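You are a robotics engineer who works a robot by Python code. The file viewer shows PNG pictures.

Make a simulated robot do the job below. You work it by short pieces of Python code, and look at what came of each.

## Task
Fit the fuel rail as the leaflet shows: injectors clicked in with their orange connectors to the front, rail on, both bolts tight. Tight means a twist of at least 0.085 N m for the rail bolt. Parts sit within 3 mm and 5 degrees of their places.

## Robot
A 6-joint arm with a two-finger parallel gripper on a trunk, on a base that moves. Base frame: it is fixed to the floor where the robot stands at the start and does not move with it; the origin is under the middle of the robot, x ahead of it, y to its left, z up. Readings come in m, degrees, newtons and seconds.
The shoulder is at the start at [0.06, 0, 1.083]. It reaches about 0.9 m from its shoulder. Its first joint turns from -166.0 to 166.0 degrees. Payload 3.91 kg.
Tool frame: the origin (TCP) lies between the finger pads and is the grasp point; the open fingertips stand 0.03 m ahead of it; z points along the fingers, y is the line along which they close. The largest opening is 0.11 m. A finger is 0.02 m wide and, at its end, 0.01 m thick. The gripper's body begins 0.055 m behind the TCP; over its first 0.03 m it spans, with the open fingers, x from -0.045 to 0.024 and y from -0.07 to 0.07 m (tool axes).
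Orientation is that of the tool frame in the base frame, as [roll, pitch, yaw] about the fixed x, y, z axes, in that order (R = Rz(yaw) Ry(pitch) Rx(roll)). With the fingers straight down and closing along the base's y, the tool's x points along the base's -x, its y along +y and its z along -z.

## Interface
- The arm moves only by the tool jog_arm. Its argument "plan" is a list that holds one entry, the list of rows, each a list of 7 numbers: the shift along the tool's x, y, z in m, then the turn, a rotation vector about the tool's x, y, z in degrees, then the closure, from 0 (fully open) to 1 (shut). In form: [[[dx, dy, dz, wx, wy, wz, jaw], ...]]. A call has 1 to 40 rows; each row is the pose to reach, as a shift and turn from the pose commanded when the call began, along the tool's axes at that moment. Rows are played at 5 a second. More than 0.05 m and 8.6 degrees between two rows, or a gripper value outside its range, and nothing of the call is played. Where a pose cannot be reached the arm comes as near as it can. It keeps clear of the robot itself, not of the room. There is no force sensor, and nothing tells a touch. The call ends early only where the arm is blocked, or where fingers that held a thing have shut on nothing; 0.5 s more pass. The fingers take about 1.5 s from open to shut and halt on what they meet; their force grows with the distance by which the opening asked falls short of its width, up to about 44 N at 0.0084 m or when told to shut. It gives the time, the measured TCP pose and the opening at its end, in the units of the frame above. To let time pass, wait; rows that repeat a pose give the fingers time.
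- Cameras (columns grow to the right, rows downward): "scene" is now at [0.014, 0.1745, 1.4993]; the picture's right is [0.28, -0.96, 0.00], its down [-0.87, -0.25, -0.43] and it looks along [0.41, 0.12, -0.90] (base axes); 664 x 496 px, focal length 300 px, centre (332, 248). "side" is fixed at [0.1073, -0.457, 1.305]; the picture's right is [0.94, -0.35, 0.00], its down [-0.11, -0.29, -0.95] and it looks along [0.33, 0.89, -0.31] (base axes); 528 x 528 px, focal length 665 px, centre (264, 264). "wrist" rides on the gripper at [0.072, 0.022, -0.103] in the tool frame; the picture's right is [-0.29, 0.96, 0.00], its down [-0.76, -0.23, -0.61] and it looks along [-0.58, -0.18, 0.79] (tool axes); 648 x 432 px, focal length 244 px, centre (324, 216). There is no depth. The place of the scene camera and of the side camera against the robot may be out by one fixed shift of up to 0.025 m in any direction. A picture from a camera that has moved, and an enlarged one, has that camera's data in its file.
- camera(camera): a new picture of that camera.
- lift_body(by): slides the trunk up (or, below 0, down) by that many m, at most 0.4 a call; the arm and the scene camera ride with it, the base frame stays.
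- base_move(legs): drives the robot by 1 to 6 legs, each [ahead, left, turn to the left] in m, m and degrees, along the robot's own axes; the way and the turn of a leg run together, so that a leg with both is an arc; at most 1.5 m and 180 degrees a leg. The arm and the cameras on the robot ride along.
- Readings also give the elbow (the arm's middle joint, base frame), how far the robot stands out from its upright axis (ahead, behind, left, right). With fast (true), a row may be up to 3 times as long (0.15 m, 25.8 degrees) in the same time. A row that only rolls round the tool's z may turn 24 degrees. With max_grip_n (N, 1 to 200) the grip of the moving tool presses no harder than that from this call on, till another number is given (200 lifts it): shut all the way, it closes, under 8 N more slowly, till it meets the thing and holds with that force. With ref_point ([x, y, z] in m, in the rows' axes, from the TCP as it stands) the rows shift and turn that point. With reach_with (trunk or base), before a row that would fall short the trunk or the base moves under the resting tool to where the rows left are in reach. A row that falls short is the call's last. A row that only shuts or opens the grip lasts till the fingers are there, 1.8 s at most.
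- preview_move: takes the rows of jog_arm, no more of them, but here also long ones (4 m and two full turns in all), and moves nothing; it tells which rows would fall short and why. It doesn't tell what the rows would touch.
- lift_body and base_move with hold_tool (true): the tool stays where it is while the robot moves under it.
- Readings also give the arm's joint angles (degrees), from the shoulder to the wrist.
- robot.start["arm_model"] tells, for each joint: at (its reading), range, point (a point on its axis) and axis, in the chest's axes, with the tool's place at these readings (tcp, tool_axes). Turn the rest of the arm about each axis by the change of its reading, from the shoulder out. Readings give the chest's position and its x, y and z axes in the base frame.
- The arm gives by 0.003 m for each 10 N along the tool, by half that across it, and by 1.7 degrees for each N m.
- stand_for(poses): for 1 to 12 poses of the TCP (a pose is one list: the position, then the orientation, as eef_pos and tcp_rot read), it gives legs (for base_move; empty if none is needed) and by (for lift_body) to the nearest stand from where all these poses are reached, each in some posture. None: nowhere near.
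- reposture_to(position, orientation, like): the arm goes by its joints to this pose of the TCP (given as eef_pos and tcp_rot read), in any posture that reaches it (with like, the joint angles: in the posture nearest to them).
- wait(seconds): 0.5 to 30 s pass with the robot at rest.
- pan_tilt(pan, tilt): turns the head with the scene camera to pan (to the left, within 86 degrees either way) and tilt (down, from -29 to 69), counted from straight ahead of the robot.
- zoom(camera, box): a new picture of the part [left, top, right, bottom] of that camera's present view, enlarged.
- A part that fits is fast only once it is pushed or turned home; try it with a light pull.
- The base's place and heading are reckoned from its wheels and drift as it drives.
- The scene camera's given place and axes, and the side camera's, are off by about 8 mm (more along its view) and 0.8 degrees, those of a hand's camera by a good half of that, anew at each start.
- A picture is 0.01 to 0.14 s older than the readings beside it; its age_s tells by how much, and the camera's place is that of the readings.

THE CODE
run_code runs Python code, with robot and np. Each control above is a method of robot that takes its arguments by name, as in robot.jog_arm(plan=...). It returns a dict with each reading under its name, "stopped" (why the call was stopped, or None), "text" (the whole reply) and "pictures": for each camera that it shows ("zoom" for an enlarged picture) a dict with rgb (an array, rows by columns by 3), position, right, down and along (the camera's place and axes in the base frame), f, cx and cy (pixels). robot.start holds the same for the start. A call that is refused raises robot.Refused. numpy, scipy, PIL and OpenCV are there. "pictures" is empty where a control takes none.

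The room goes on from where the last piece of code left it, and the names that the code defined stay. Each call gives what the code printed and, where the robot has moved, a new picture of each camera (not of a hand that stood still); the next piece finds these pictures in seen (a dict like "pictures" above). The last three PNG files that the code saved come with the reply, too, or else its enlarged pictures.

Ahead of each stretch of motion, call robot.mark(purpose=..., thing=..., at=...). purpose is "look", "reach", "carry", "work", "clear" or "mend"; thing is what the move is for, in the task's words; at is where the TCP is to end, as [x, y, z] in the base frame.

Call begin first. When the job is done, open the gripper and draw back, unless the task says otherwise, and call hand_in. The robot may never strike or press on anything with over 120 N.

Request:
begin()

```text
The code runs in /workdir/runs/start0.
t: 0.0
eef_pos: [0.3986, -0.0051, 1.1756]
tcp_rot: [180.0, 0.1, -180.0]
width: 0.11
joint angles: [1.2, 5.8, 0.0, 90.6, 0.0, 83.6, -1.2]
elbow: [0.066, -0.0041, 1.4492]
trunk travel left (down, up): [-0.523, 0.067]
robot x, y, heading: [-0.002, 0.0037, 0.0]
stands out: [0.443, 0.296, 0.296, 0.296]
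chest position: [-0.0, -0.0002, 1.082]
chest axes: [[1.0, 0.0, -0.0003], [0.0, 1.0, -0.0004], [0.0003, 0.0004, 1.0]]
head pan, tilt: [16.0, 64.5]
at 0 s; pictures: scene, wrist, side
```

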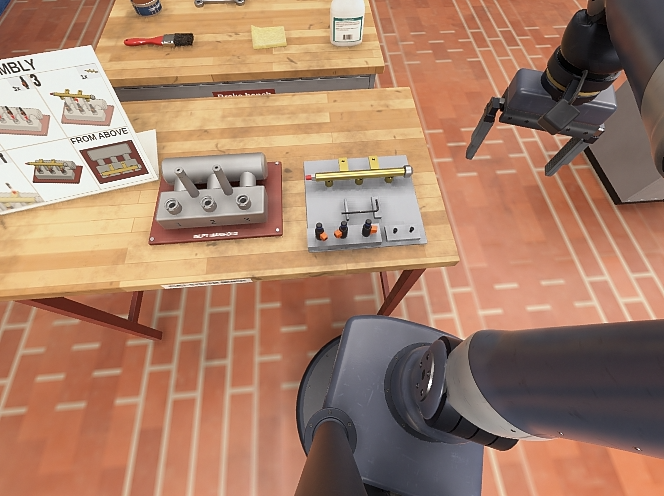

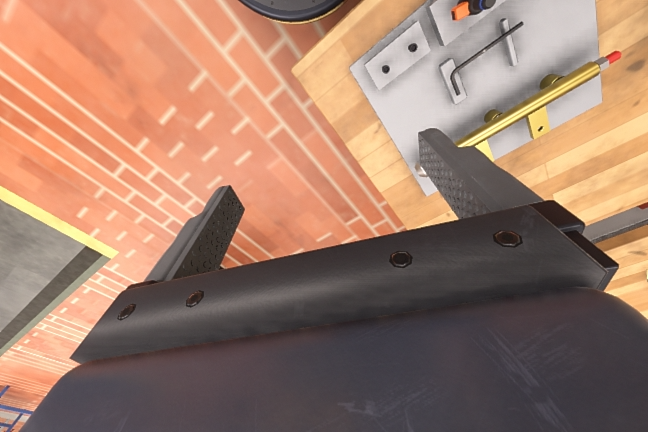

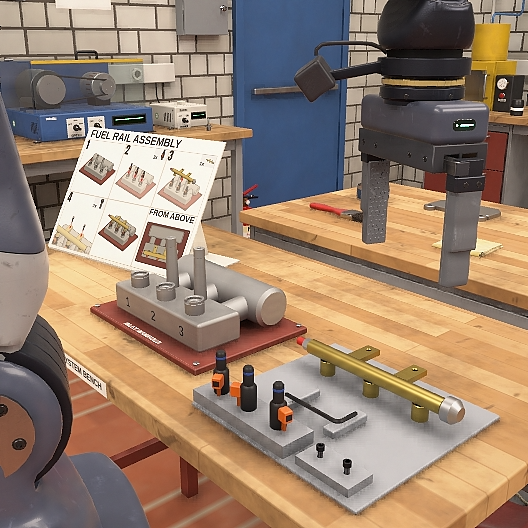

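```python
from PIL import Image
import json
print({k:v for k,v in robot.start.items() if k not in('pictures',)})
def sv(p,name):
    Image.fromarray(p['rgb']).save(name)
z1=robot.zoom(camera='side',box=[45,115,225,295])['pictures']['zoom'];sv(z1,'a.png')
z2=robot.zoom(camera='side',box=[180,320,380,520])['pictures']['zoom'];sv(z2,'b.png')
z3=robot.zoom(camera='scene',box=[295,140,435,260])['pictures']['zoom'];sv(z3,'c.png')
for z in (z1,z2,z3): print({k:(v if k!='rgb' else v.shape) for k,v in z.items()})
```

```text
{'stopped': None, 'text': 't: 0.0\neef_pos: [0.3986, -0.0051, 1.1756]\ntcp_rot: [180.0, 0.1, -180.0]\nwidth: 0.11\njoint angles: [1.2, 5.8, 0.0, 90.6, 0.0, 83.6, -1.2]\nelbow: [0.066, -0.0041, 1.4492]\ntrunk travel left (down, up): [-0.523, 0.067]\nrobot x, y, heading: [-0.002, 0.0037, 0.0]\nstands out: [0.443, 0.296, 0.296, 0.296]\nchest position: [-0.0, -0.0002, 1.082]\nchest axes: [[1.0, 0.0, -0.0003], [0.0, 1.0, -0.0004], [0.0003, 0.0004, 1.0]]\nhead pan, tilt: [16.0, 64.5]', 't': 0.0, 'eef_pos': [0.3986, -0.0051, 1.1756], 'tcp_rot': [180.0, 0.1, -180.0], 'width': 0.11, 'joint angles': [1.2, 5.8, 0.0, 90.6, 0.0, 83.6, -1.2], 'elbow': [0.066, -0.0041, 1.4492], 'trunk travel left (down, up)': [-0.523, 0.067], 'robot x, y, heading': [-0.002, 0.0037, 0.0], 'stands out': [0.443, 0.296, 0.296, 0.296], 'chest position': [-0.0, -0.0002, 1.082], 'chest axes': [[1.0, 0.0, -0.0003], [0.0, 1.0, -0.0004], [0.0003, 0.0004, 1.0]], 'head pan, tilt': [16.0, 64.5], 'arm_model': {'at': [1.15, 5.8, 0.0, 90.65, 0.0, 83.55, -1.16], 'range': [[-164.0, 164.0], [-84.0, 118.0], [0.0, 0.0], [2.0, 152.0], [-164.0, 164.0], [-115.0, 115.0], [-172.0, 172.0]], 'point': [[0.0598, -0.0004, -0.1655], [0.0597, -0.0005, 0.0002], [0.0707, -0.0008, 0.1088], [0.0666, -0.0008, 0.3653], [0.17, -0.0029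, 0.3235], [0.397, -0.0074, 0.2979], [0.3971, -0.0074, 0.2279]], 'axis': [[0.0003, 0.0004, -1.0], [0.0202, 0.9998, 0.0005], [0.0, 0.0, 0.0], [0.0202, 0.9998, 0.0005], [0.9935, -0.02, -0.1121], [0.0202, 0.9998, 0.0004], [0.0002, 0.0004, -1.0]], 'slides': [False, False, False, False, False, False, False], 'tcp': [0.3971, -0.0073, 0.0929], 'tool_axes': [[-1.0, 0.0, -0.0002], [0.0, 1.0, 0.0004], [0.0002, 0.0004, -1.0]]}}
{'position': array([ 0.1073, -0.457 ,  1.305 ]), 'right': array([ 0.9373, -0.3486,  0.    ]), 'down': array([-0.109 , -0.2932, -0.9498]), 'along': array([ 0.3311,  0.8902, -0.3128]), 'f': 1951.7, 'cx': 642.4, 'cy': 437.1, 'age_s': 0.118, 'rgb': (528, 528, 3)}
{'position': array([ 0.1073, -0.457 ,  1.305 ]), 'right': array([ 0.9373, -0.3486,  0.    ]), 'down': array([-0.109 , -0.2932, -0.9498]), 'along': array([ 0.3311,  0.8902, -0.3128]), 'f': 1756.5, 'cx': 221.8, 'cy': -147.8, 'age_s': 0.118, 'rgb': (528, 528, 3)}
{'position': array([0.014 , 0.1745, 1.4993]), 'right': array([ 2.751e-01, -9.614e-01,  4.000e-04]), 'down': array([-0.8678, -0.2485, -0.4303]), 'along': array([ 0.4138,  0.1181, -0.9027]), 'f': 1239.8, 'cx': 195.6, 'cy': 446.4, 'age_s': 0.105, 'rgb': (496, 664, 3)}
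at 0 s; pictures: a.png, b.png, c.png
```

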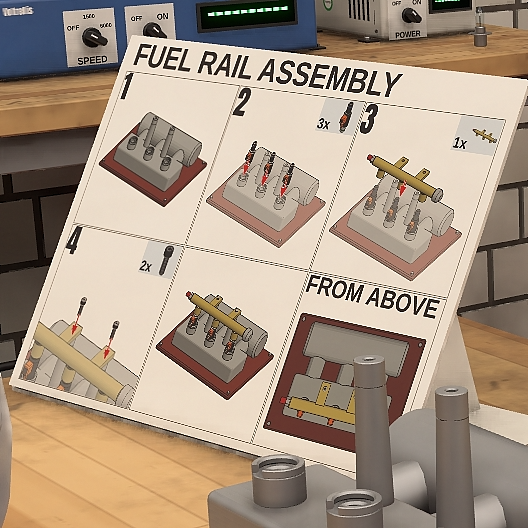

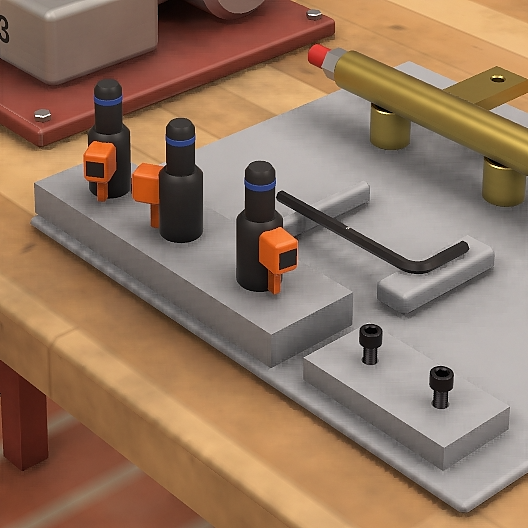

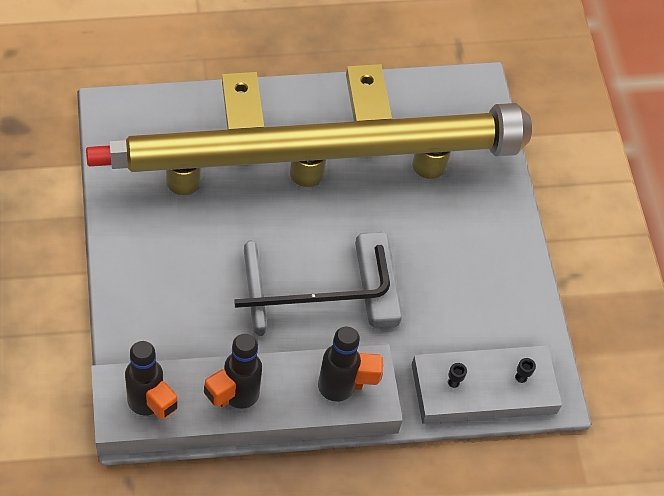

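```python
def zm(cam,box,name=None):
    p=robot.zoom(camera=cam,box=box)['pictures']['zoom']
    if name: sv(p,name)
    return p
a=zm('side',[45,180,145,280],'a.png')
b=zm('scene',[0,100,170,227],'b.png')
c=zm('scene',[140,140,295,256],'c.png')
```

```text
at 0 s; pictures: a.png, b.png, c.png
```

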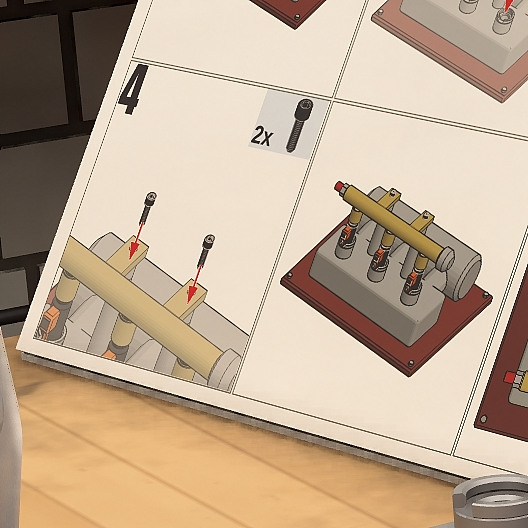

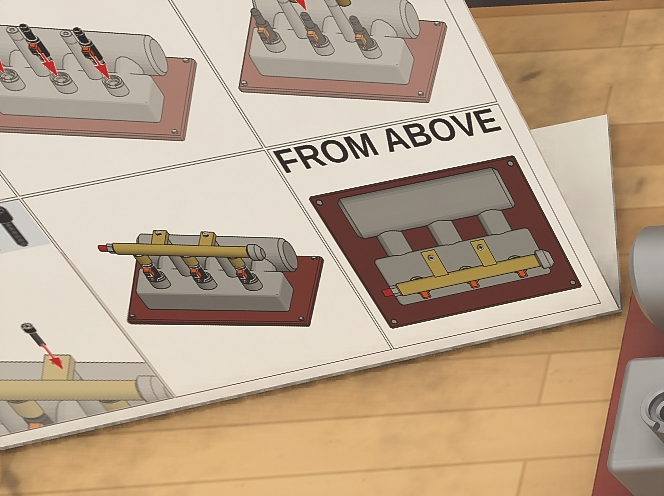

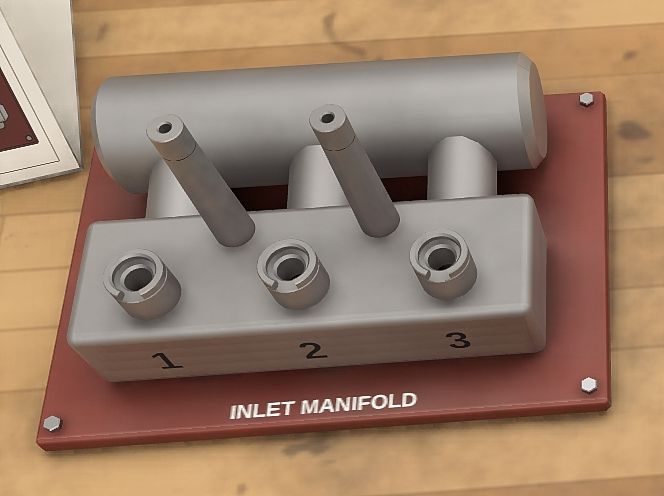

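```python
a=zm('side',[110,140,220,250],'a.png')
b=zm('scene',[75,125,165,192],'b.png')
c=zm('side',[110,225,230,345],'c.png')
```

```text
at 0 s; pictures: a.png, b.png, c.png
```

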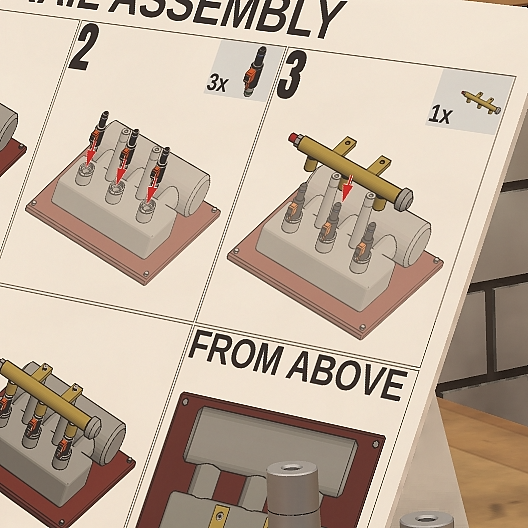

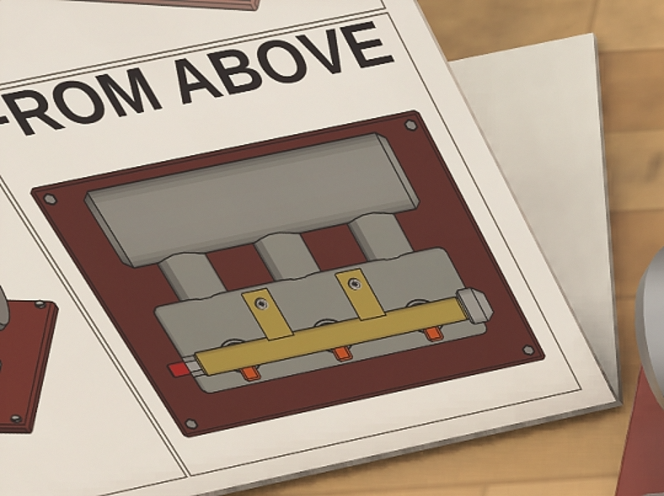

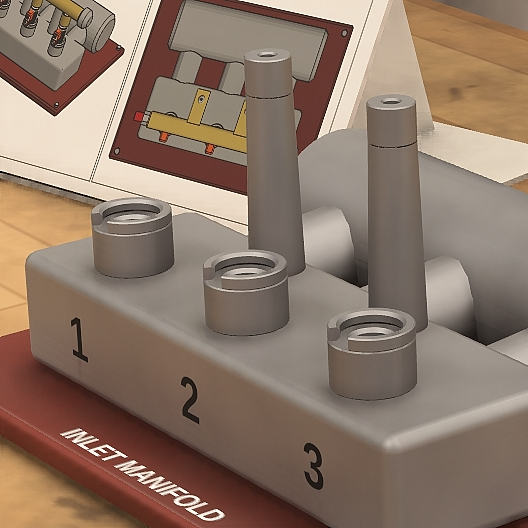

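```python
from scipy.spatial.transform import Rotation as Rot
from scipy.optimize import least_squares
import cv2
P={}
def Z(key,cam,cx,cy,k=6,save=True):
    W,H={'side':(528,528),'scene':(664,496),'wrist':(648,432)}[cam]
    w,h=W/k,H/k
    l=min(max(cx-w/2,0),W-w);t=min(max(cy-h/2,0),H-h)
    p=zm(cam,[int(round(l)),int(round(t)),int(round(l+w)),int(round(t+h))])
    p['cam']=cam;P[key]=p
    if save: sv(p,key+'.png')
    return p
def ray(p,u,v):
    d=np.array(p['along'])+np.array(p['right'])*(u-p['cx'])/p['f']+np.array(p['down'])*(v-p['cy'])/p['f']
    return np.array(p['position']),d/np.linalg.norm(d)
def proj(p,X):
    d=np.asarray(X)-p['position'];z=d@p['along']
    return np.stack([p['cx']+p['f']*(d@p['right'])/z,p['cy']+p['f']*(d@p['down'])/z],-1)
def tri(rs):
    A=np.zeros((3,3));b=np.zeros(3)
    for o,d in rs:
        M=np.eye(3)-np.outer(d,d);A+=M;b+=M@o
    X=np.linalg.solve(A,b)
    return X,[np.linalg.norm(np.cross(X-o,d)) for o,d in rs]
Z('sc_inj','scene',365,228);Z('sc_man','scene',208,195);Z('sc_rail','scene',360,185)
for k,p in robot.start['pictures'].items(): print(k,{a:b for a,b in p.items() if a!='rgb'})
```

```text
scene {'position': array([0.014 , 0.1745, 1.4993]), 'right': array([ 2.751e-01, -9.614e-01,  4.000e-04]), 'down': array([-0.8678, -0.2485, -0.4303]), 'along': array([ 0.4138,  0.1181, -0.9027]), 'f': 300.0, 'cx': 332.0, 'cy': 248.0, 'age_s': 0.105}
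wrist {'position': array([0.3241, 0.0149, 1.2777]), 'right': array([ 0.2909,  0.9568, -0.002 ]), 'down': array([ 0.7602, -0.2299,  0.6076]), 'along': array([ 0.5808, -0.1782, -0.7943]), 'f': 243.7, 'cx': 324.0, 'cy': 216.0, 'age_s': 0.098}
side {'position': array([ 0.1073, -0.457 ,  1.305 ]), 'right': array([ 0.9373, -0.3486,  0.    ]), 'down': array([-0.109 , -0.2932, -0.9498]), 'along': array([ 0.3311,  0.8902, -0.3128]), 'f': 665.3, 'cx': 264.0, 'cy': 264.0, 'age_s': 0.118}
at 0 s; pictures: sc_inj.png, sc_man.png, sc_rail.png
```

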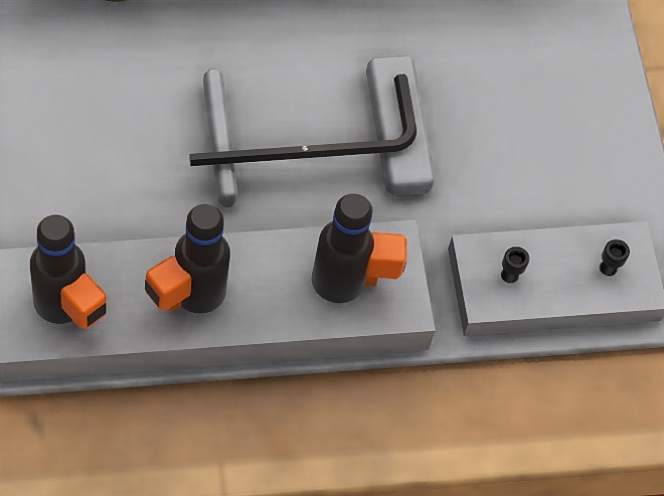

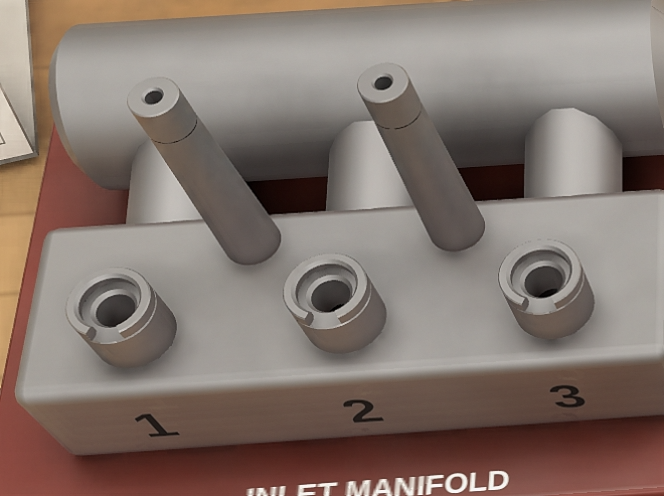

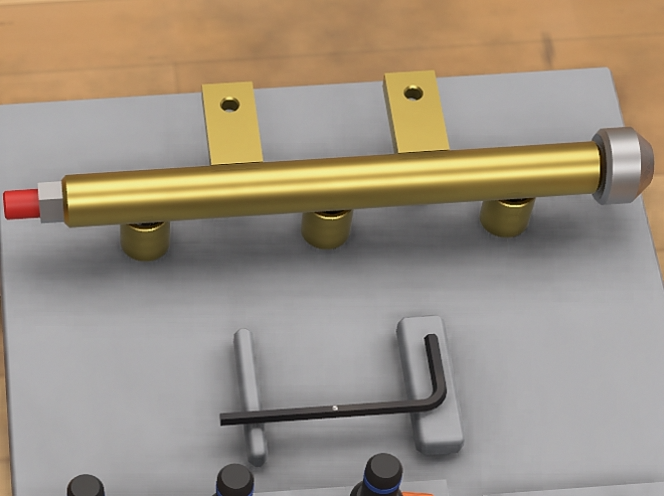

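```python
Z('si_inj','side',255,390);Z('si_bolt','side',330,440);Z('si_rail','side',380,375,k=3)
```

```text
at 0 s; pictures: si_inj.png, si_bolt.png, si_rail.png
```

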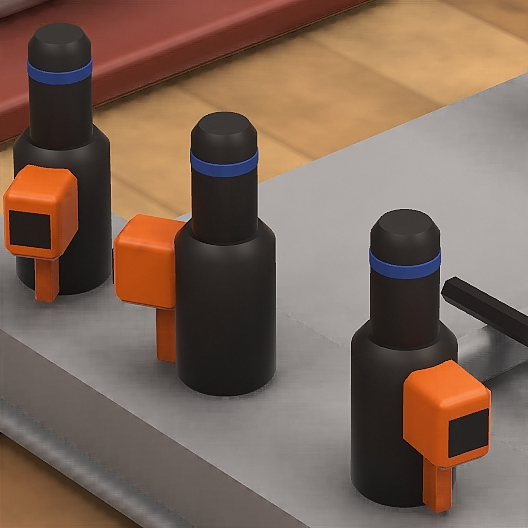

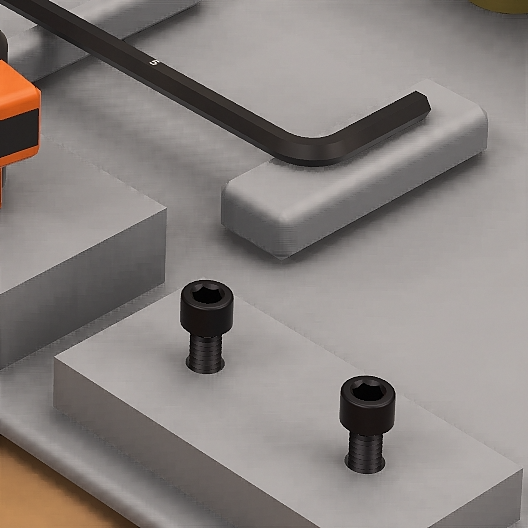

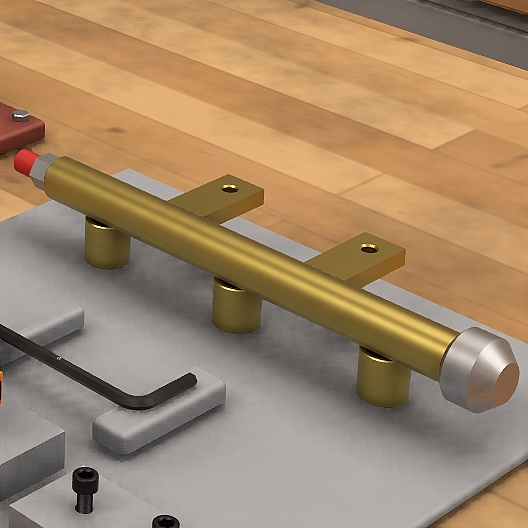

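```python
Z('si_g0','side',420,220,k=3.5);Z('sc_g0','scene',535,130,k=4);Z('wr0','wrist',490,75,k=2.5)
```

```text
at 0 s; pictures: si_g0.png, sc_g0.png, wr0.png
```

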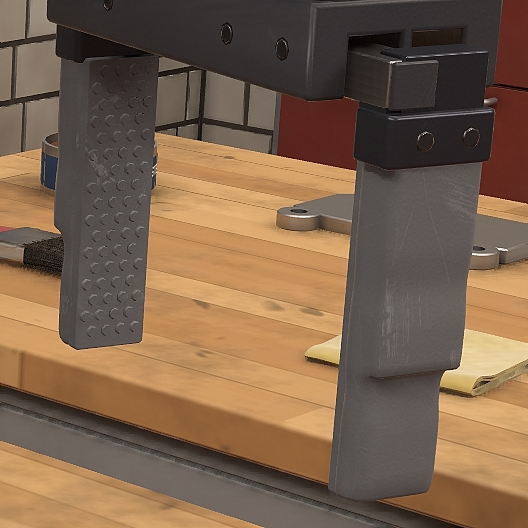

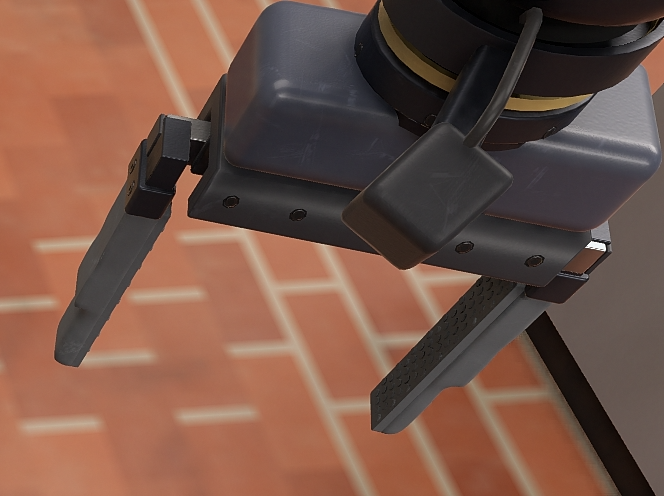

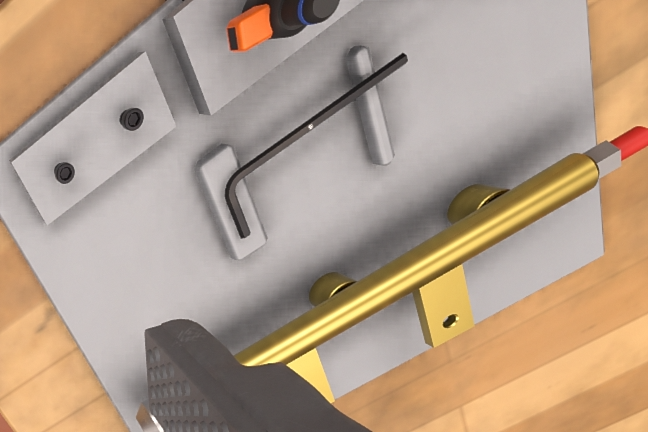

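```python
c['cam']='side';P['si_man']=c
def Rm(rpy): return Rot.from_euler('xyz',rpy,degrees=True).as_matrix()
st=robot.start
def toolpt(r,v): return np.array(r['eef_pos'])+Rm(r['tcp_rot'])@np.array(v)
OBS=[ # name, pic, u, v
('i1','sc_inj',56,229),('i2','sc_inj',205,218),('i3','sc_inj',353,207),('b1','sc_inj',516,257),('b2','sc_inj',616,250),('km','sc_inj',304,148),
('i1','si_inj',59,34),('i2','si_inj',224,123),('i3','si_inj',405,221),('b1','si_bolt',207,291),('b2','si_bolt',368,388),('km','si_bolt',155,62),
('h1','sc_rail',230,104),('h2','sc_rail',413,92),('h1','si_rail',230,188),('h2','si_rail',369,249),
('p1','sc_man',153,96),('p2','sc_man',383,83),('s1','sc_man',109,303),('s2','sc_man',325,289),('s3','sc_man',541,276),
('p1','si_man',267,54),('p2','si_man',391,101),('s1','si_man',131,210),('s2','si_man',245,263),('s3','si_man',371,323),
('b2','wr0',64,173),('b1','wr0',132,119),('km','wr0',310,126),('h1','wr0',451,321)]
names=sorted(set(o[0] for o in OBS))
for n in names:
    X,e=tri([ray(P[o[1]],o[2],o[3]) for o in OBS if o[0]==n]);print(n,X.round(4),np.round(e,4))
for v in ([0.01,0.055,0.03],[-0.01,0.055,0.03],[0.01,-0.055,0.03],[-0.01,-0.055,0.03]):
    X=toolpt(st,v);print(v,proj(P['si_g0'],X).round(),proj(P['sc_g0'],X).round(),proj(P['wr0'],X).round(),proj(st['pictures']['wrist'],X).round())
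Z('w_f1','wrist',440,160);Z('w_f2','wrist',220,210)
```

```text
b1 [0.3833 0.1227 0.8825] [0.0026 0.0062 0.0064]
b2 [0.3977 0.0852 0.8818] [0.0031 0.006  0.0063]
h1 [0.5406 0.296  0.8951] [0.0022 0.0045 0.0045]
h2 [0.5721 0.2206 0.8922] [0.0023 0.0023]
i1 [0.3243 0.2915 0.929 ] [0.0023 0.0023]
i2 [0.3441 0.2407 0.9284] [0.0024 0.0024]
i3 [0.3639 0.1899 0.9279] [0.0025 0.0025]
km [0.4154 0.2163 0.8736] [0.0005 0.006  0.0059]
p1 [0.3331 0.6038 0.9976] [0.0021 0.0021]
p2 [0.3615 0.5294 0.9967] [0.0024 0.0024]
s1 [0.2814 0.6267 0.9335] [0.0023 0.0023]
s2 [0.3098 0.5526 0.9331] [0.0026 0.0026]
s3 [0.3379 0.4774 0.9327] [0.0028 0.0028]
[0.01, 0.055, 0.03] [ 58. 309.] [101. 349.] [145. 363.] [418. 146.]
[-0.01, 0.055, 0.03] [127. 302.] [105. 311.] [150. 440.] [420. 176.]
[0.01, -0.055, 0.03] [306. 440.] [402. 412.] [-295.  484.] [242. 194.]
[-0.01, -0.055, 0.03] [386. 429.] [401. 372.] [-260.  543.] [256. 218.]
at 0 s; pictures: w_f1.png, w_f2.png
```

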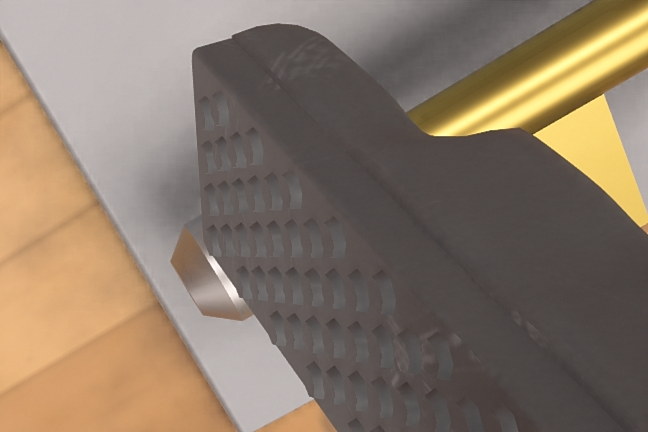

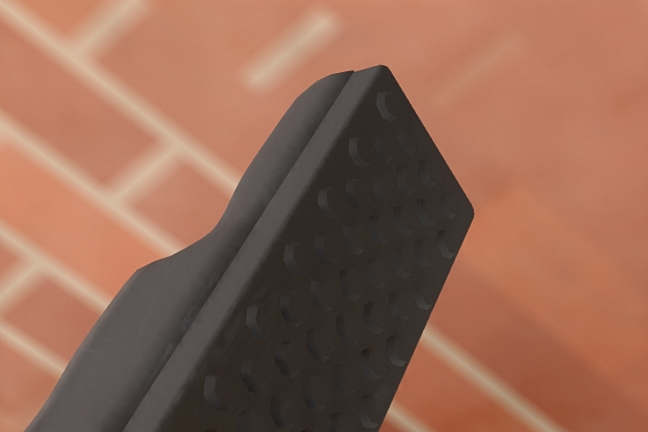

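```python
def camR(p):
    M=np.array([p['right'],p['down'],p['along']]).T
    U,_,Vt=np.linalg.svd(M);return U@Vt
w0=st['pictures']['wrist']
R0=np.diag([-1.,1,-1])
MR=R0.T@camR(w0);MP=np.array([0.072,0.022,-0.103])
def tool_from(w):
    R=camR(w)@MR.T;return np.array(w['position'])-R@MP,R
T0=tool_from(w0)
TOBS=[] # pic,u,v,toolpose,point in tool
def fing(pic,T,w,lst):
    for sx,sy,u,v in lst: TOBS.append((pic,u,v,T,np.array([sx*0.01,sy*w/2,0.03])))
fing('si_g0',T0,0.11,[(1,1,76,350),(-1,1,143,343),(1,-1,328,491)])
fing('sc_g0',T0,0.11,[(1,1,79,367),(1,-1,371,431),(-1,-1,370,392)])
fing('w_f1',T0,0.11,[(1,1,192,48),(-1,1,204,240)])
fing('w_f2',T0,0.11,[(1,-1,387,64),(-1,-1,476,213)])
CAL={k:np.zeros(6) for k in('side','scene','wrist')}
def fix(p,cal=None):
    d=(cal or CAL)[p['cam']];R=camR(p)
    pos=np.array(p['position'])+(R@d[:3] if p['cam']=='wrist' else d[:3])
    R2=R@Rot.from_rotvec(d[3:]).as_matrix()
    return dict(position=pos,right=R2[:,0],down=R2[:,1],along=R2[:,2],f=p['f'],cx=p['cx'],cy=p['cy'])
W={}
EQZ=[('i1','i2'),('i2','i3'),('s1','s2'),('s2','s3'),('p1','p2'),('h1','h2'),('b1','b2')]
def bundle(verbose=True):
    global CAL,W,FD
    names=sorted(set(o[0] for o in OBS))
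    X0=[W[n] if n in W else tri([ray(fix(P[o[1]]),o[2],o[3]) for o in OBS if o[0]==n])[0] for n in names]
    def un(x): return {k:x[6*i:6*i+6] for i,k in enumerate(('side','scene','wrist'))},x[18:21],{n:x[21+3*i:24+3*i] for i,n in enumerate(names)}
    def res(x,show=False):
        cal,fd,w=un(x);r=[];F={}
        def g(k):
            if k not in F:F[k]=fix(P[k],cal)
            return F[k]
        for n,k,u,v in OBS:
            f=g(k);e=proj(f,w[n])-[u,v];dist=np.linalg.norm(w[n]-f['position'])
            s=np.hypot(1.0,0.0002*f['f']/dist if P[k]['cam']=='wrist' else 0)
            r+=list(e/s)
            if show and np.abs(e/s).max()>1.8: print('  res',n,k,e.round(1))
        for k,u,v,T,pt in TOBS:
            f=g(k);X=T[0]+T[1]@(pt+fd*np.sign(pt));e=proj(f,X)-[u,v];dist=np.linalg.norm(X-f['position'])
            s=np.hypot(1.2,0.0003*f['f']/dist);r+=list(e/s)
            if show and np.abs(e/s).max()>1.8: print('  res',pt,k,e.round(1))
        for k in('side','scene'): r+=list(cal[k][:3]/0.017)+list(cal[k][3:]/np.radians(0.7))
        r+=list(cal['wrist'][:3]/0.004)+list(cal['wrist'][3:]/np.radians(0.45))+list(fd/0.0007)
        for a,b in EQZ: r.append((w[a][2]-w[b][2])/0.0002)
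        D=lambda a,b:np.linalg.norm(w[a]-w[b])
        r+=[(D('s1','s2')-D('s2','s3'))/2e-4,(D('p1','p2')-D('s1','s3')/2)/2e-4,(D('h1','h2')-D('p1','p2'))/2e-4]
        return np.array(r)
    x0=np.concatenate([CAL['side'],CAL['scene'],CAL['wrist'],np.zeros(3)]+X0)
    s=least_squares(res,x0,x_scale=0.001,loss='soft_l1',f_scale=2)
    CAL,FD,W=un(s.x);C=np.sqrt(np.diag(np.linalg.inv(s.jac.T@s.jac)))
    if verbose:
        res(s.x,True);print('cost',s.cost,len(s.fun),'fd',(FD*1e3).round(2))
        for k in CAL: print(k,(CAL[k][:3]*1e3).round(1),np.degrees(CAL[k][3:]).round(2))
        for i,n in enumerate(names): print(n,W[n].round(4),(C[21+3*i:24+3*i]*1e3).round(1))
        print('pitch',np.linalg.norm(W['s1']-W['s3'])/2)
bundle()
for a,b in(('s1','s3'),('p1','p2'),('h1','h2'),('i1','i3')):
    d=W[a]-W[b];print(a,b,np.degrees(np.arctan2(d[1],d[0]))-90)
```

```text
cost 9.533320222672 111 fd [-0.39  0.21 -0.05]
side [-9.   0.2 12.1] [-0.24  0.16 -0.36]
scene [-4.9 -1.9  7.5] [ 0.2   0.56 -0.16]
wrist [1.  3.2 8.4] [ 0.01  0.07 -0.09]
b1 [0.3823 0.1173 0.8936] [1.3 1.7 3.2]
b2 [0.3964 0.0802 0.8935] [1.3 1.3 3.2]
h1 [0.5352 0.286  0.9076] [2.2 3.8 3.5]
h2 [0.5634 0.2123 0.9076] [2.5 2.9 3.5]
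i1 [0.318  0.2831 0.9416] [1.5 3.5 2.7]
i2 [0.3376 0.2328 0.9416] [1.3 2.9 2.6]
i3 [0.3572 0.1824 0.9416] [1.2 2.3 2.6]
km [0.4135 0.2088 0.8847] [1.4 2.7 3.4]
p1 [0.3263 0.5922 1.0082] [2.  7.4 2.5]
p2 [0.3543 0.5184 1.0081] [1.7 6.5 2.5]
s1 [0.2754 0.6144 0.9444] [2.3 7.7 3.1]
s2 [0.3035 0.5408 0.9445] [2.  6.8 3.1]
s3 [0.3314 0.467  0.9445] [1.8 5.8 3.1]
pitch 0.07884599401136995
s1 s3 20.80872588351238
p1 p2 20.80780739340976
h1 h2 20.969345232278954
i1 i3 21.231465136642086
at 0 s; pictures: none, as the robot has not moved
```

```python
from PIL import ImageDraw
def crop(key,cx,cy,h=60,s=5,pts=(),lines=(),gamma=1.0,step=20):
    im=P[key]['rgb'];x0=int(round(cx-h));y0=int(round(cy-h))
    if gamma!=1: im=(255*(im/255.)**gamma).astype(np.uint8)
    I=Image.fromarray(im).crop((x0,y0,x0+2*h,y0+2*h)).resize((2*h*s,2*h*s),Image.BICUBIC);d=ImageDraw.Draw(I)
    for x in range(-(-x0//step)*step,x0+2*h,step): d.line([((x-x0)*s,0),((x-x0)*s,8)],fill='cyan');d.text(((x-x0)*s+2,8),str(x),fill='cyan')
    for y in range(-(-y0//step)*step,y0+2*h,step): d.line([(0,(y-y0)*s),(8,(y-y0)*s)],fill='cyan');d.text((10,(y-y0)*s-4),str(y),fill='cyan')
    for x in range(-(-x0//step)*step,x0+2*h,step):
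        for y in range(-(-y0//step)*step,y0+2*h,step): d.point([((x-x0)*s,(y-y0)*s)],fill='cyan')
    for L in lines: d.line([((u-x0)*s,(v-y0)*s) for u,v in L],fill=(0,255,0))
    for u,v in pts:
        a,b=(u-x0)*s,(v-y0)*s;d.line([(a-4,b),(a+4,b)],fill='red');d.line([(a,b-4),(a,b+4)],fill='red')
    return I
def row(ims,name):
    I=Image.new('RGB',(sum(i.width for i in ims),max(i.height for i in ims)));x=0
    for i in ims: I.paste(i,(x,0));x+=i.width
    I.save(name)
CO=[('i1','si_inj',-1,0,9,209),('i1','si_inj',1,0,50,214),('i1','si_inj',1,1,51,250),('i1','si_inj',-1,1,10,245),
('i3','si_inj',-1,0,448,421),('i3','si_inj',1,0,489,408),('i3','si_inj',1,1,488,445),('i3','si_inj',-1,1,447,459),
('i1','sc_inj',-1,0,87,316),('i1','sc_inj',1,0,106,303),('i2','sc_inj',-1,0,145,281),('i2','sc_inj',1,0,159,298)]
def dirv(a): a=np.radians(a);return np.array([np.cos(a),np.sin(a),0])
def cres(x):
    r=[]
    for n,k,s,b,u,v in CO:
        a=x[int(n[1])-1];X=W[n]+dirv(a)*x[3]+dirv(a+90)*s*x[4]-[0,0,x[5+b]]
        r+=list(proj(fix(P[k]),X)-[u,v])
    return r
s=least_squares(cres,[240,140,285,.022,.004,.025,.033],x_scale=[1,1,1,.001,.001,.001,.001]);print(s.x.round(4),np.round(s.fun,1))
CX=s.x
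def conn(top,a):
    L=[[top+dirv(a)*CX[3]+dirv(a+90)*s*CX[4]-[0,0,CX[5+b]] for s,b in((-1,0),(1,0),(1,1),(-1,1),(-1,0))]]
    L.append([top+dirv(a)*r+dirv(a+90)*s*0.0063-[0,0,CX[5]-0.002] for r,s in((.008,-1),(CX[3],-1),(CX[3],1),(.008,1))])
    return [np.array(l) for l in L]
f=fix(P['sc_inj'])
row([crop('sc_inj',*proj(f,W[n]-[0,0,.03]),h=66,s=3,lines=[proj(f,l) for l in conn(W[n],CX[i])],pts=[proj(f,W[n])]) for i,n in enumerate(('i1','i2','i3'))],'a.png')
def Rdown(a): # tool x toward compass angle a
    x=dirv(a);z=np.array([0,0,-1.]);return np.array([x,np.cross(z,x),z]).T
def rpy(R): return list(Rot.from_matrix(R).as_euler('xyz',degrees=True))
print(robot.stand_for(poses=[[.275,.625,z]+rpy(Rdown(201)) for z in(.98,1.06)]+[[.326,.60,z]+rpy(Rdown(201)) for z in(1.04,1.1)]+[[.52,.24,.91]+rpy(Rdown(201)),[.39,.08,.91]+rpy(Rdown(201))]))
```

```text
[2.362038e+02 1.407618e+02 2.817435e+02 2.270000e-02 4.600000e-03
 3.060000e-02 3.900000e-02] [-0.2  1.1  0.8  1.3  0.3  1.  -0.4  0.8  0.  -1.6 -1.3 -1.9 -1.1 -0.6
  0.3 -1.1  0.3  2.7  0.4  1.6 -0.2 -0.3  0.   0.6]
{'stopped': None, 'text': 'legs: [[0.0, 0.15, 0.0]]\nby: 0.0', 'legs': [[0.0, 0.15, 0.0]], 'by': 0.0, 'pictures': {}}
at 0 s; pictures: scene, wrist, side, a.png
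```

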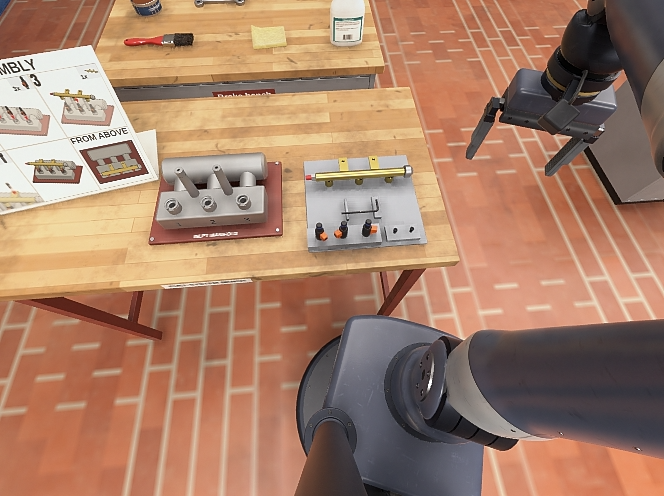

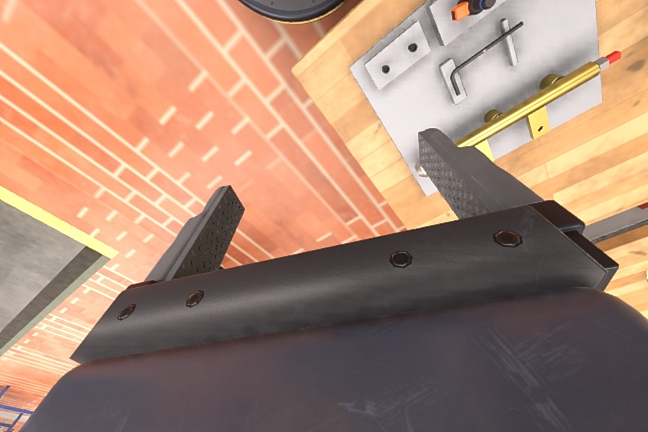

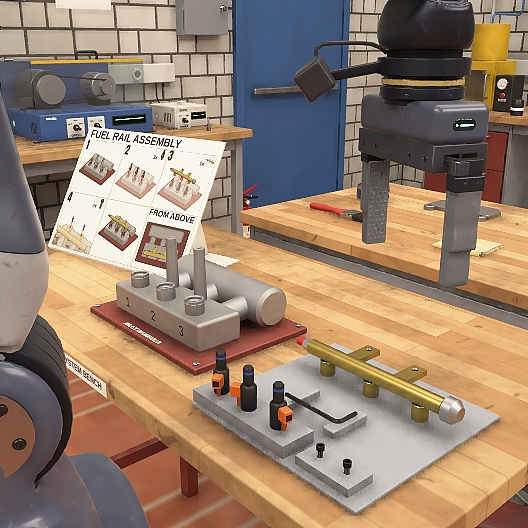

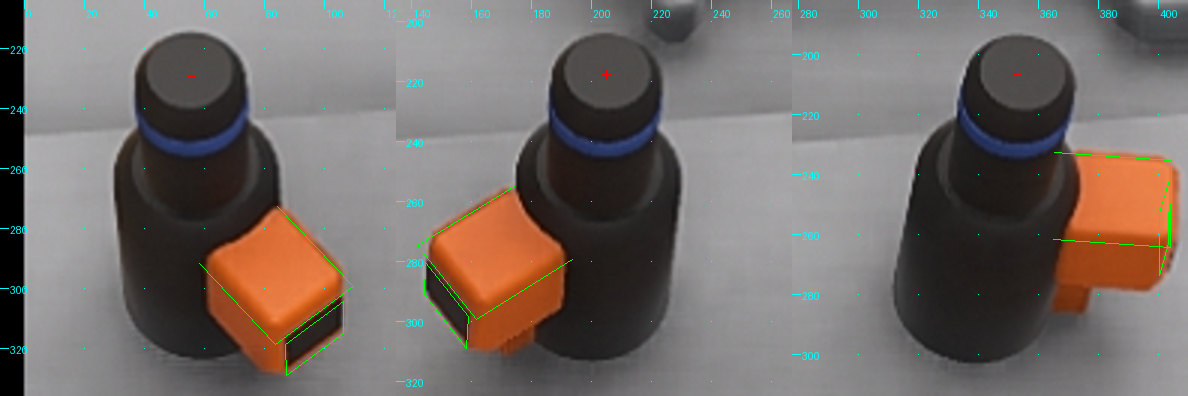

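```python
sc=dict(st['pictures']['scene']);sc['cam']='scene';P['sc0']=sc
si=dict(st['pictures']['side']);si['cam']='side';P['si0']=si
def onz(p,u,v,z):
    o,d=ray(fix(p),u,v);return o+d*(z-o[2])/d[2]
B=dirv(20.85);Lf=dirv(110.85)
def bl(X): return np.round([X@B,X@Lf,X[2]],4)
print('tray corner',tri([ray(fix(sc),427,243),ray(fix(si),356,514)]))
print('plate corner',tri([ray(fix(sc),282,235),ray(fix(si),198,376)]))
for u,v in((458,262),(0,291),(410,88)): X=onz(sc,u,v,0.858);print('edge',X.round(3),bl(X))
for u,v in((160,338),(130,322),(385,298)): X=onz(sc,u,v,0.0);print('leg',X.round(3),bl(X))
for u,v in((348,319),(400,318),(325,400)): X=onz(sc,u,v,0.85);print('trunk',X.round(3),bl(X))
print('leaflet top right',tri([ray(fix(sc),90,45),ray(fix(si),226,142)]))
print('leaflet bottom right',tri([ray(fix(sc),158,180),ray(fix(si),178,283)]))
for n in W: print(n,bl(W[n]))
```

```text
tray corner (array([0.38488416, 0.03474411, 0.86309336]), [np.float64(0.00043323358973505077), np.float64(0.000433233589734998)])
plate corner (array([0.31079049, 0.37800541, 0.86029587]), [np.float64(0.0006716875077157913), np.float64(0.0006716875077156836)])
edge [ 0.359 -0.044  0.858] [ 0.3195 -0.1687  0.858 ]
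edge [0.004 0.93  0.858] [0.3352 0.8677 0.858 ]
edge [0.935 0.166 0.858] [ 0.933  -0.1777  0.858 ]
leg [0.014 1.024 0.   ] [0.3771 0.9519 0.    ]
leg [0.042 1.205 0.   ] [0.4678 1.1112 0.    ]
leg [0.511 0.014 0.   ] [ 0.4826 -0.1686  0.    ]
trunk [0.159 0.172 0.85 ] [0.21  0.104 0.85 ]
trunk [0.193 0.063 0.85 ] [ 0.2025 -0.0098  0.85  ]
trunk [-0.006  0.176  0.85 ] [0.0571 0.1661 0.85  ]
leaflet top right (array([0.49592625, 0.82624031, 1.12569539]), [np.float64(0.0008960927882256697), np.float64(0.0008960927882254355)])
leaflet bottom right (array([0.36950573, 0.74323662, 0.86964927]), [np.float64(0.00023485098102053717), np.float64(0.00023485098102063773)])
b1 [ 0.399  -0.0265  0.8936]
b2 [ 0.399  -0.0661  0.8935]
h1 [0.6019 0.0768 0.9076]
h2 [ 0.6021 -0.0021  0.9076]
i1 [0.398  0.1514 0.9416]
i2 [0.3984 0.0974 0.9416]
i3 [0.3987 0.0433 0.9416]
km [0.4607 0.048  0.8847]
p1 [0.5157 0.4373 1.0082]
p2 [0.5156 0.3584 1.0081]
s1 [0.4761 0.4762 0.9444]
s2 [0.4762 0.3974 0.9445]
s3 [0.476  0.3185 0.9445]
at 0 s; pictures: none, as the robot has not moved
```

```python
robot.mark(purpose='reach',thing='first injector',at=[0.318,0.285,0.927])
r=robot.base_move(legs=[[-0.082,0.22,0]]);print(r['text']);print(r['pictures'].keys())
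w=robot.camera(camera='wrist')['pictures']['wrist'];T1=tool_from(w);print(T1[0].round(4),np.round(rpy(T1[1]),2))
def ZX(key,cam,X,k=6,base=None):
    p=dict(base or robot.camera(camera=cam)['pictures'][cam]);p['cam']=cam
    u,v=proj(fix(p),X);return Z(key,cam,u,v,k)
ZX('si_g1','side',T1[0]-[0,0,.02]);ZX('sc_g1','scene',T1[0]-[0,0,.03],k=5.5)
for sx,sy in((1,1),(-1,1),(1,-1),(-1,-1)):
    X=T1[0]+T1[1]@[sx*.0096,sy*.055,.03];print(sx,sy,proj(fix(P['si_g1']),X).round(),proj(fix(P['sc_g1']),X).round())
```

```text
t: 2.0
eef_pos: [0.3143, 0.2126, 1.1753]
tcp_rot: [-179.9, 0.0, -179.8]
width: 0.11
joint angles: [1.2, 5.8, 0.0, 90.6, 0.0, 83.6, -1.2]
elbow: [-0.0187, 0.2167, 1.4492]
trunk travel left (down, up): [-0.523, 0.067]
robot x, y, heading: [-0.0808, 0.2173, 0.1]
stands out: [0.443, 0.296, 0.296, 0.296]
chest position: [-0.085, 0.218, 1.0825]
chest axes: [[1.0, 0.0035, -0.0002], [-0.0035, 1.0, -0.0005], [0.0002, 0.0005, 1.0]]
head pan, tilt: [16.0, 64.5]
dict_keys([])
[0.3123 0.2118 1.1752] [ 1.7996e+02  7.0000e-02 -1.7975e+02]
1 1 [130. 258.] [134. 231.]
-1 1 [225. 251.] [139. 182.]
1 -1 [315. 398.] [531. 316.]
-1 -1 [422. 388.] [529. 265.]
at 2 s; pictures: scene, wrist, side, si_g1.png, sc_g1.png
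```

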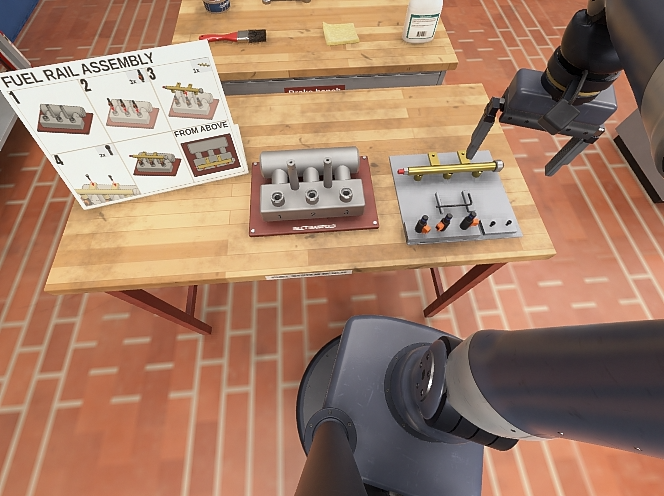

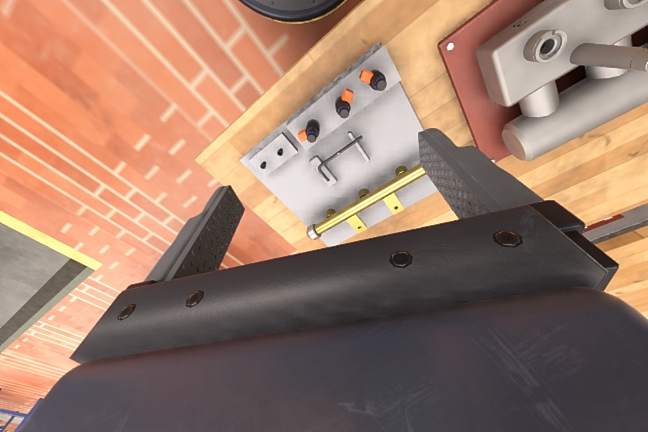

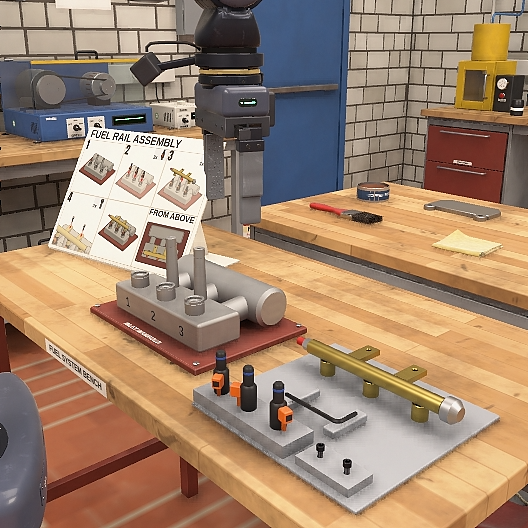

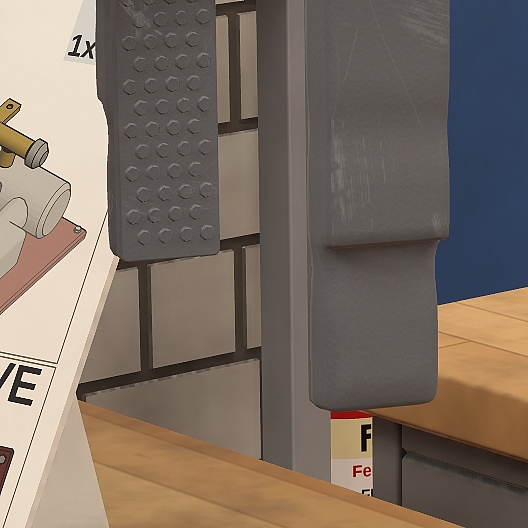

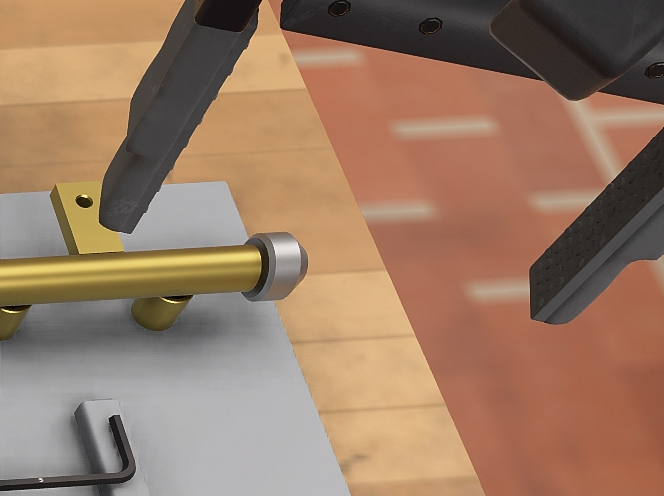

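```python
def pred(key,ns): 
    f=fix(P[key]);H,Wd=P[key]['rgb'].shape[:2]
    print(key,{n:tuple(int(q) for q in proj(f,W[n]).round()) for n in ns if 0<proj(f,W[n])[0]<Wd and 0<proj(f,W[n])[1]<H})
ZX('sc1_man','scene',(W['s2']*2+W['p1']+W['p2'])/4);ZX('sc1_inj','scene',(W['i1']+W['b2'])/2);ZX('w1_inj','wrist',W['i2'])
for k in('sc1_man','sc1_inj','w1_inj'): pred(k,W)
```

```text
sc1_man {'p1': (213, 151), 'p2': (433, 139), 's1': (131, 355), 's2': (339, 341), 's3': (545, 329)}
sc1_inj {'b1': (475, 265), 'b2': (571, 258), 'i1': (72, 233), 'i2': (215, 223), 'i3': (356, 212), 'km': (243, 160)}
w1_inj {'i1': (541, 43), 'i2': (321, 216), 'i3': (128, 367)}
at 2 s; pictures: sc1_man.png, sc1_inj.png, w1_inj.png
```

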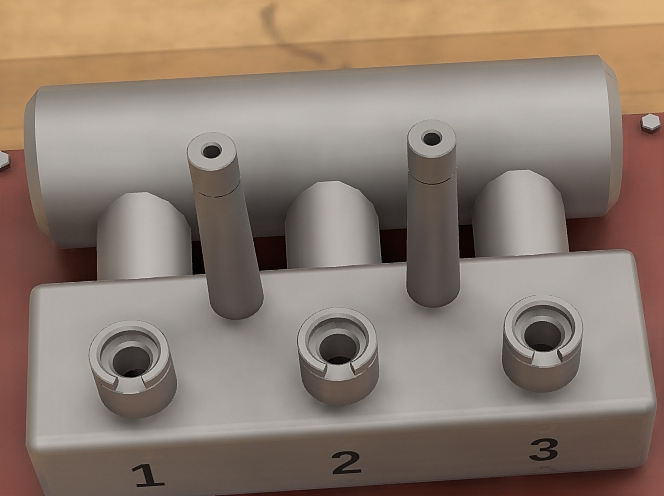

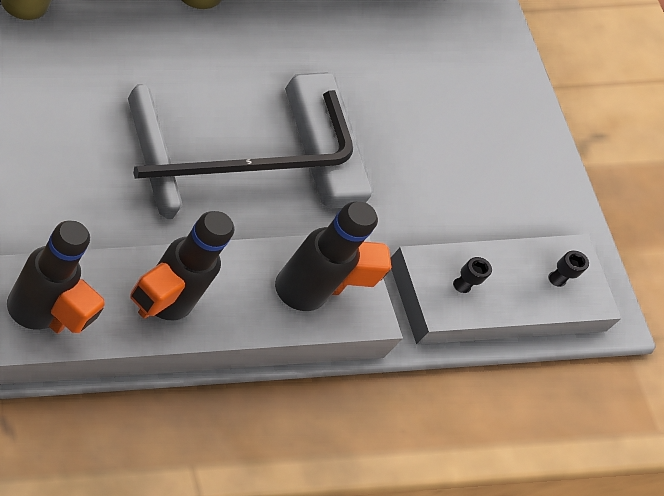

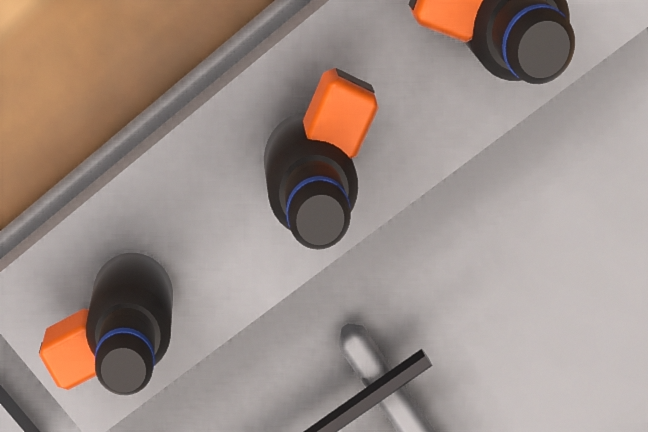

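```python
ZX('w1_b','wrist',(W['b2']+W['km'])/2);ZX('w1_h','wrist',(W['h1']+W['h2'])/2);Z('w1_m','wrist',590,45,k=5)
for k in('w1_b','w1_h','w1_m'): pred(k,W)
```

```text
w1_b {'b1': (201, 177), 'b2': (99, 257), 'i3': (392, 85), 'km': (552, 177)}
w1_h {'h1': (436, 153), 'h2': (218, 272)}
w1_m {'s3': (159, 214)}
at 2 s; pictures: w1_b.png, w1_h.png, w1_m.png
```

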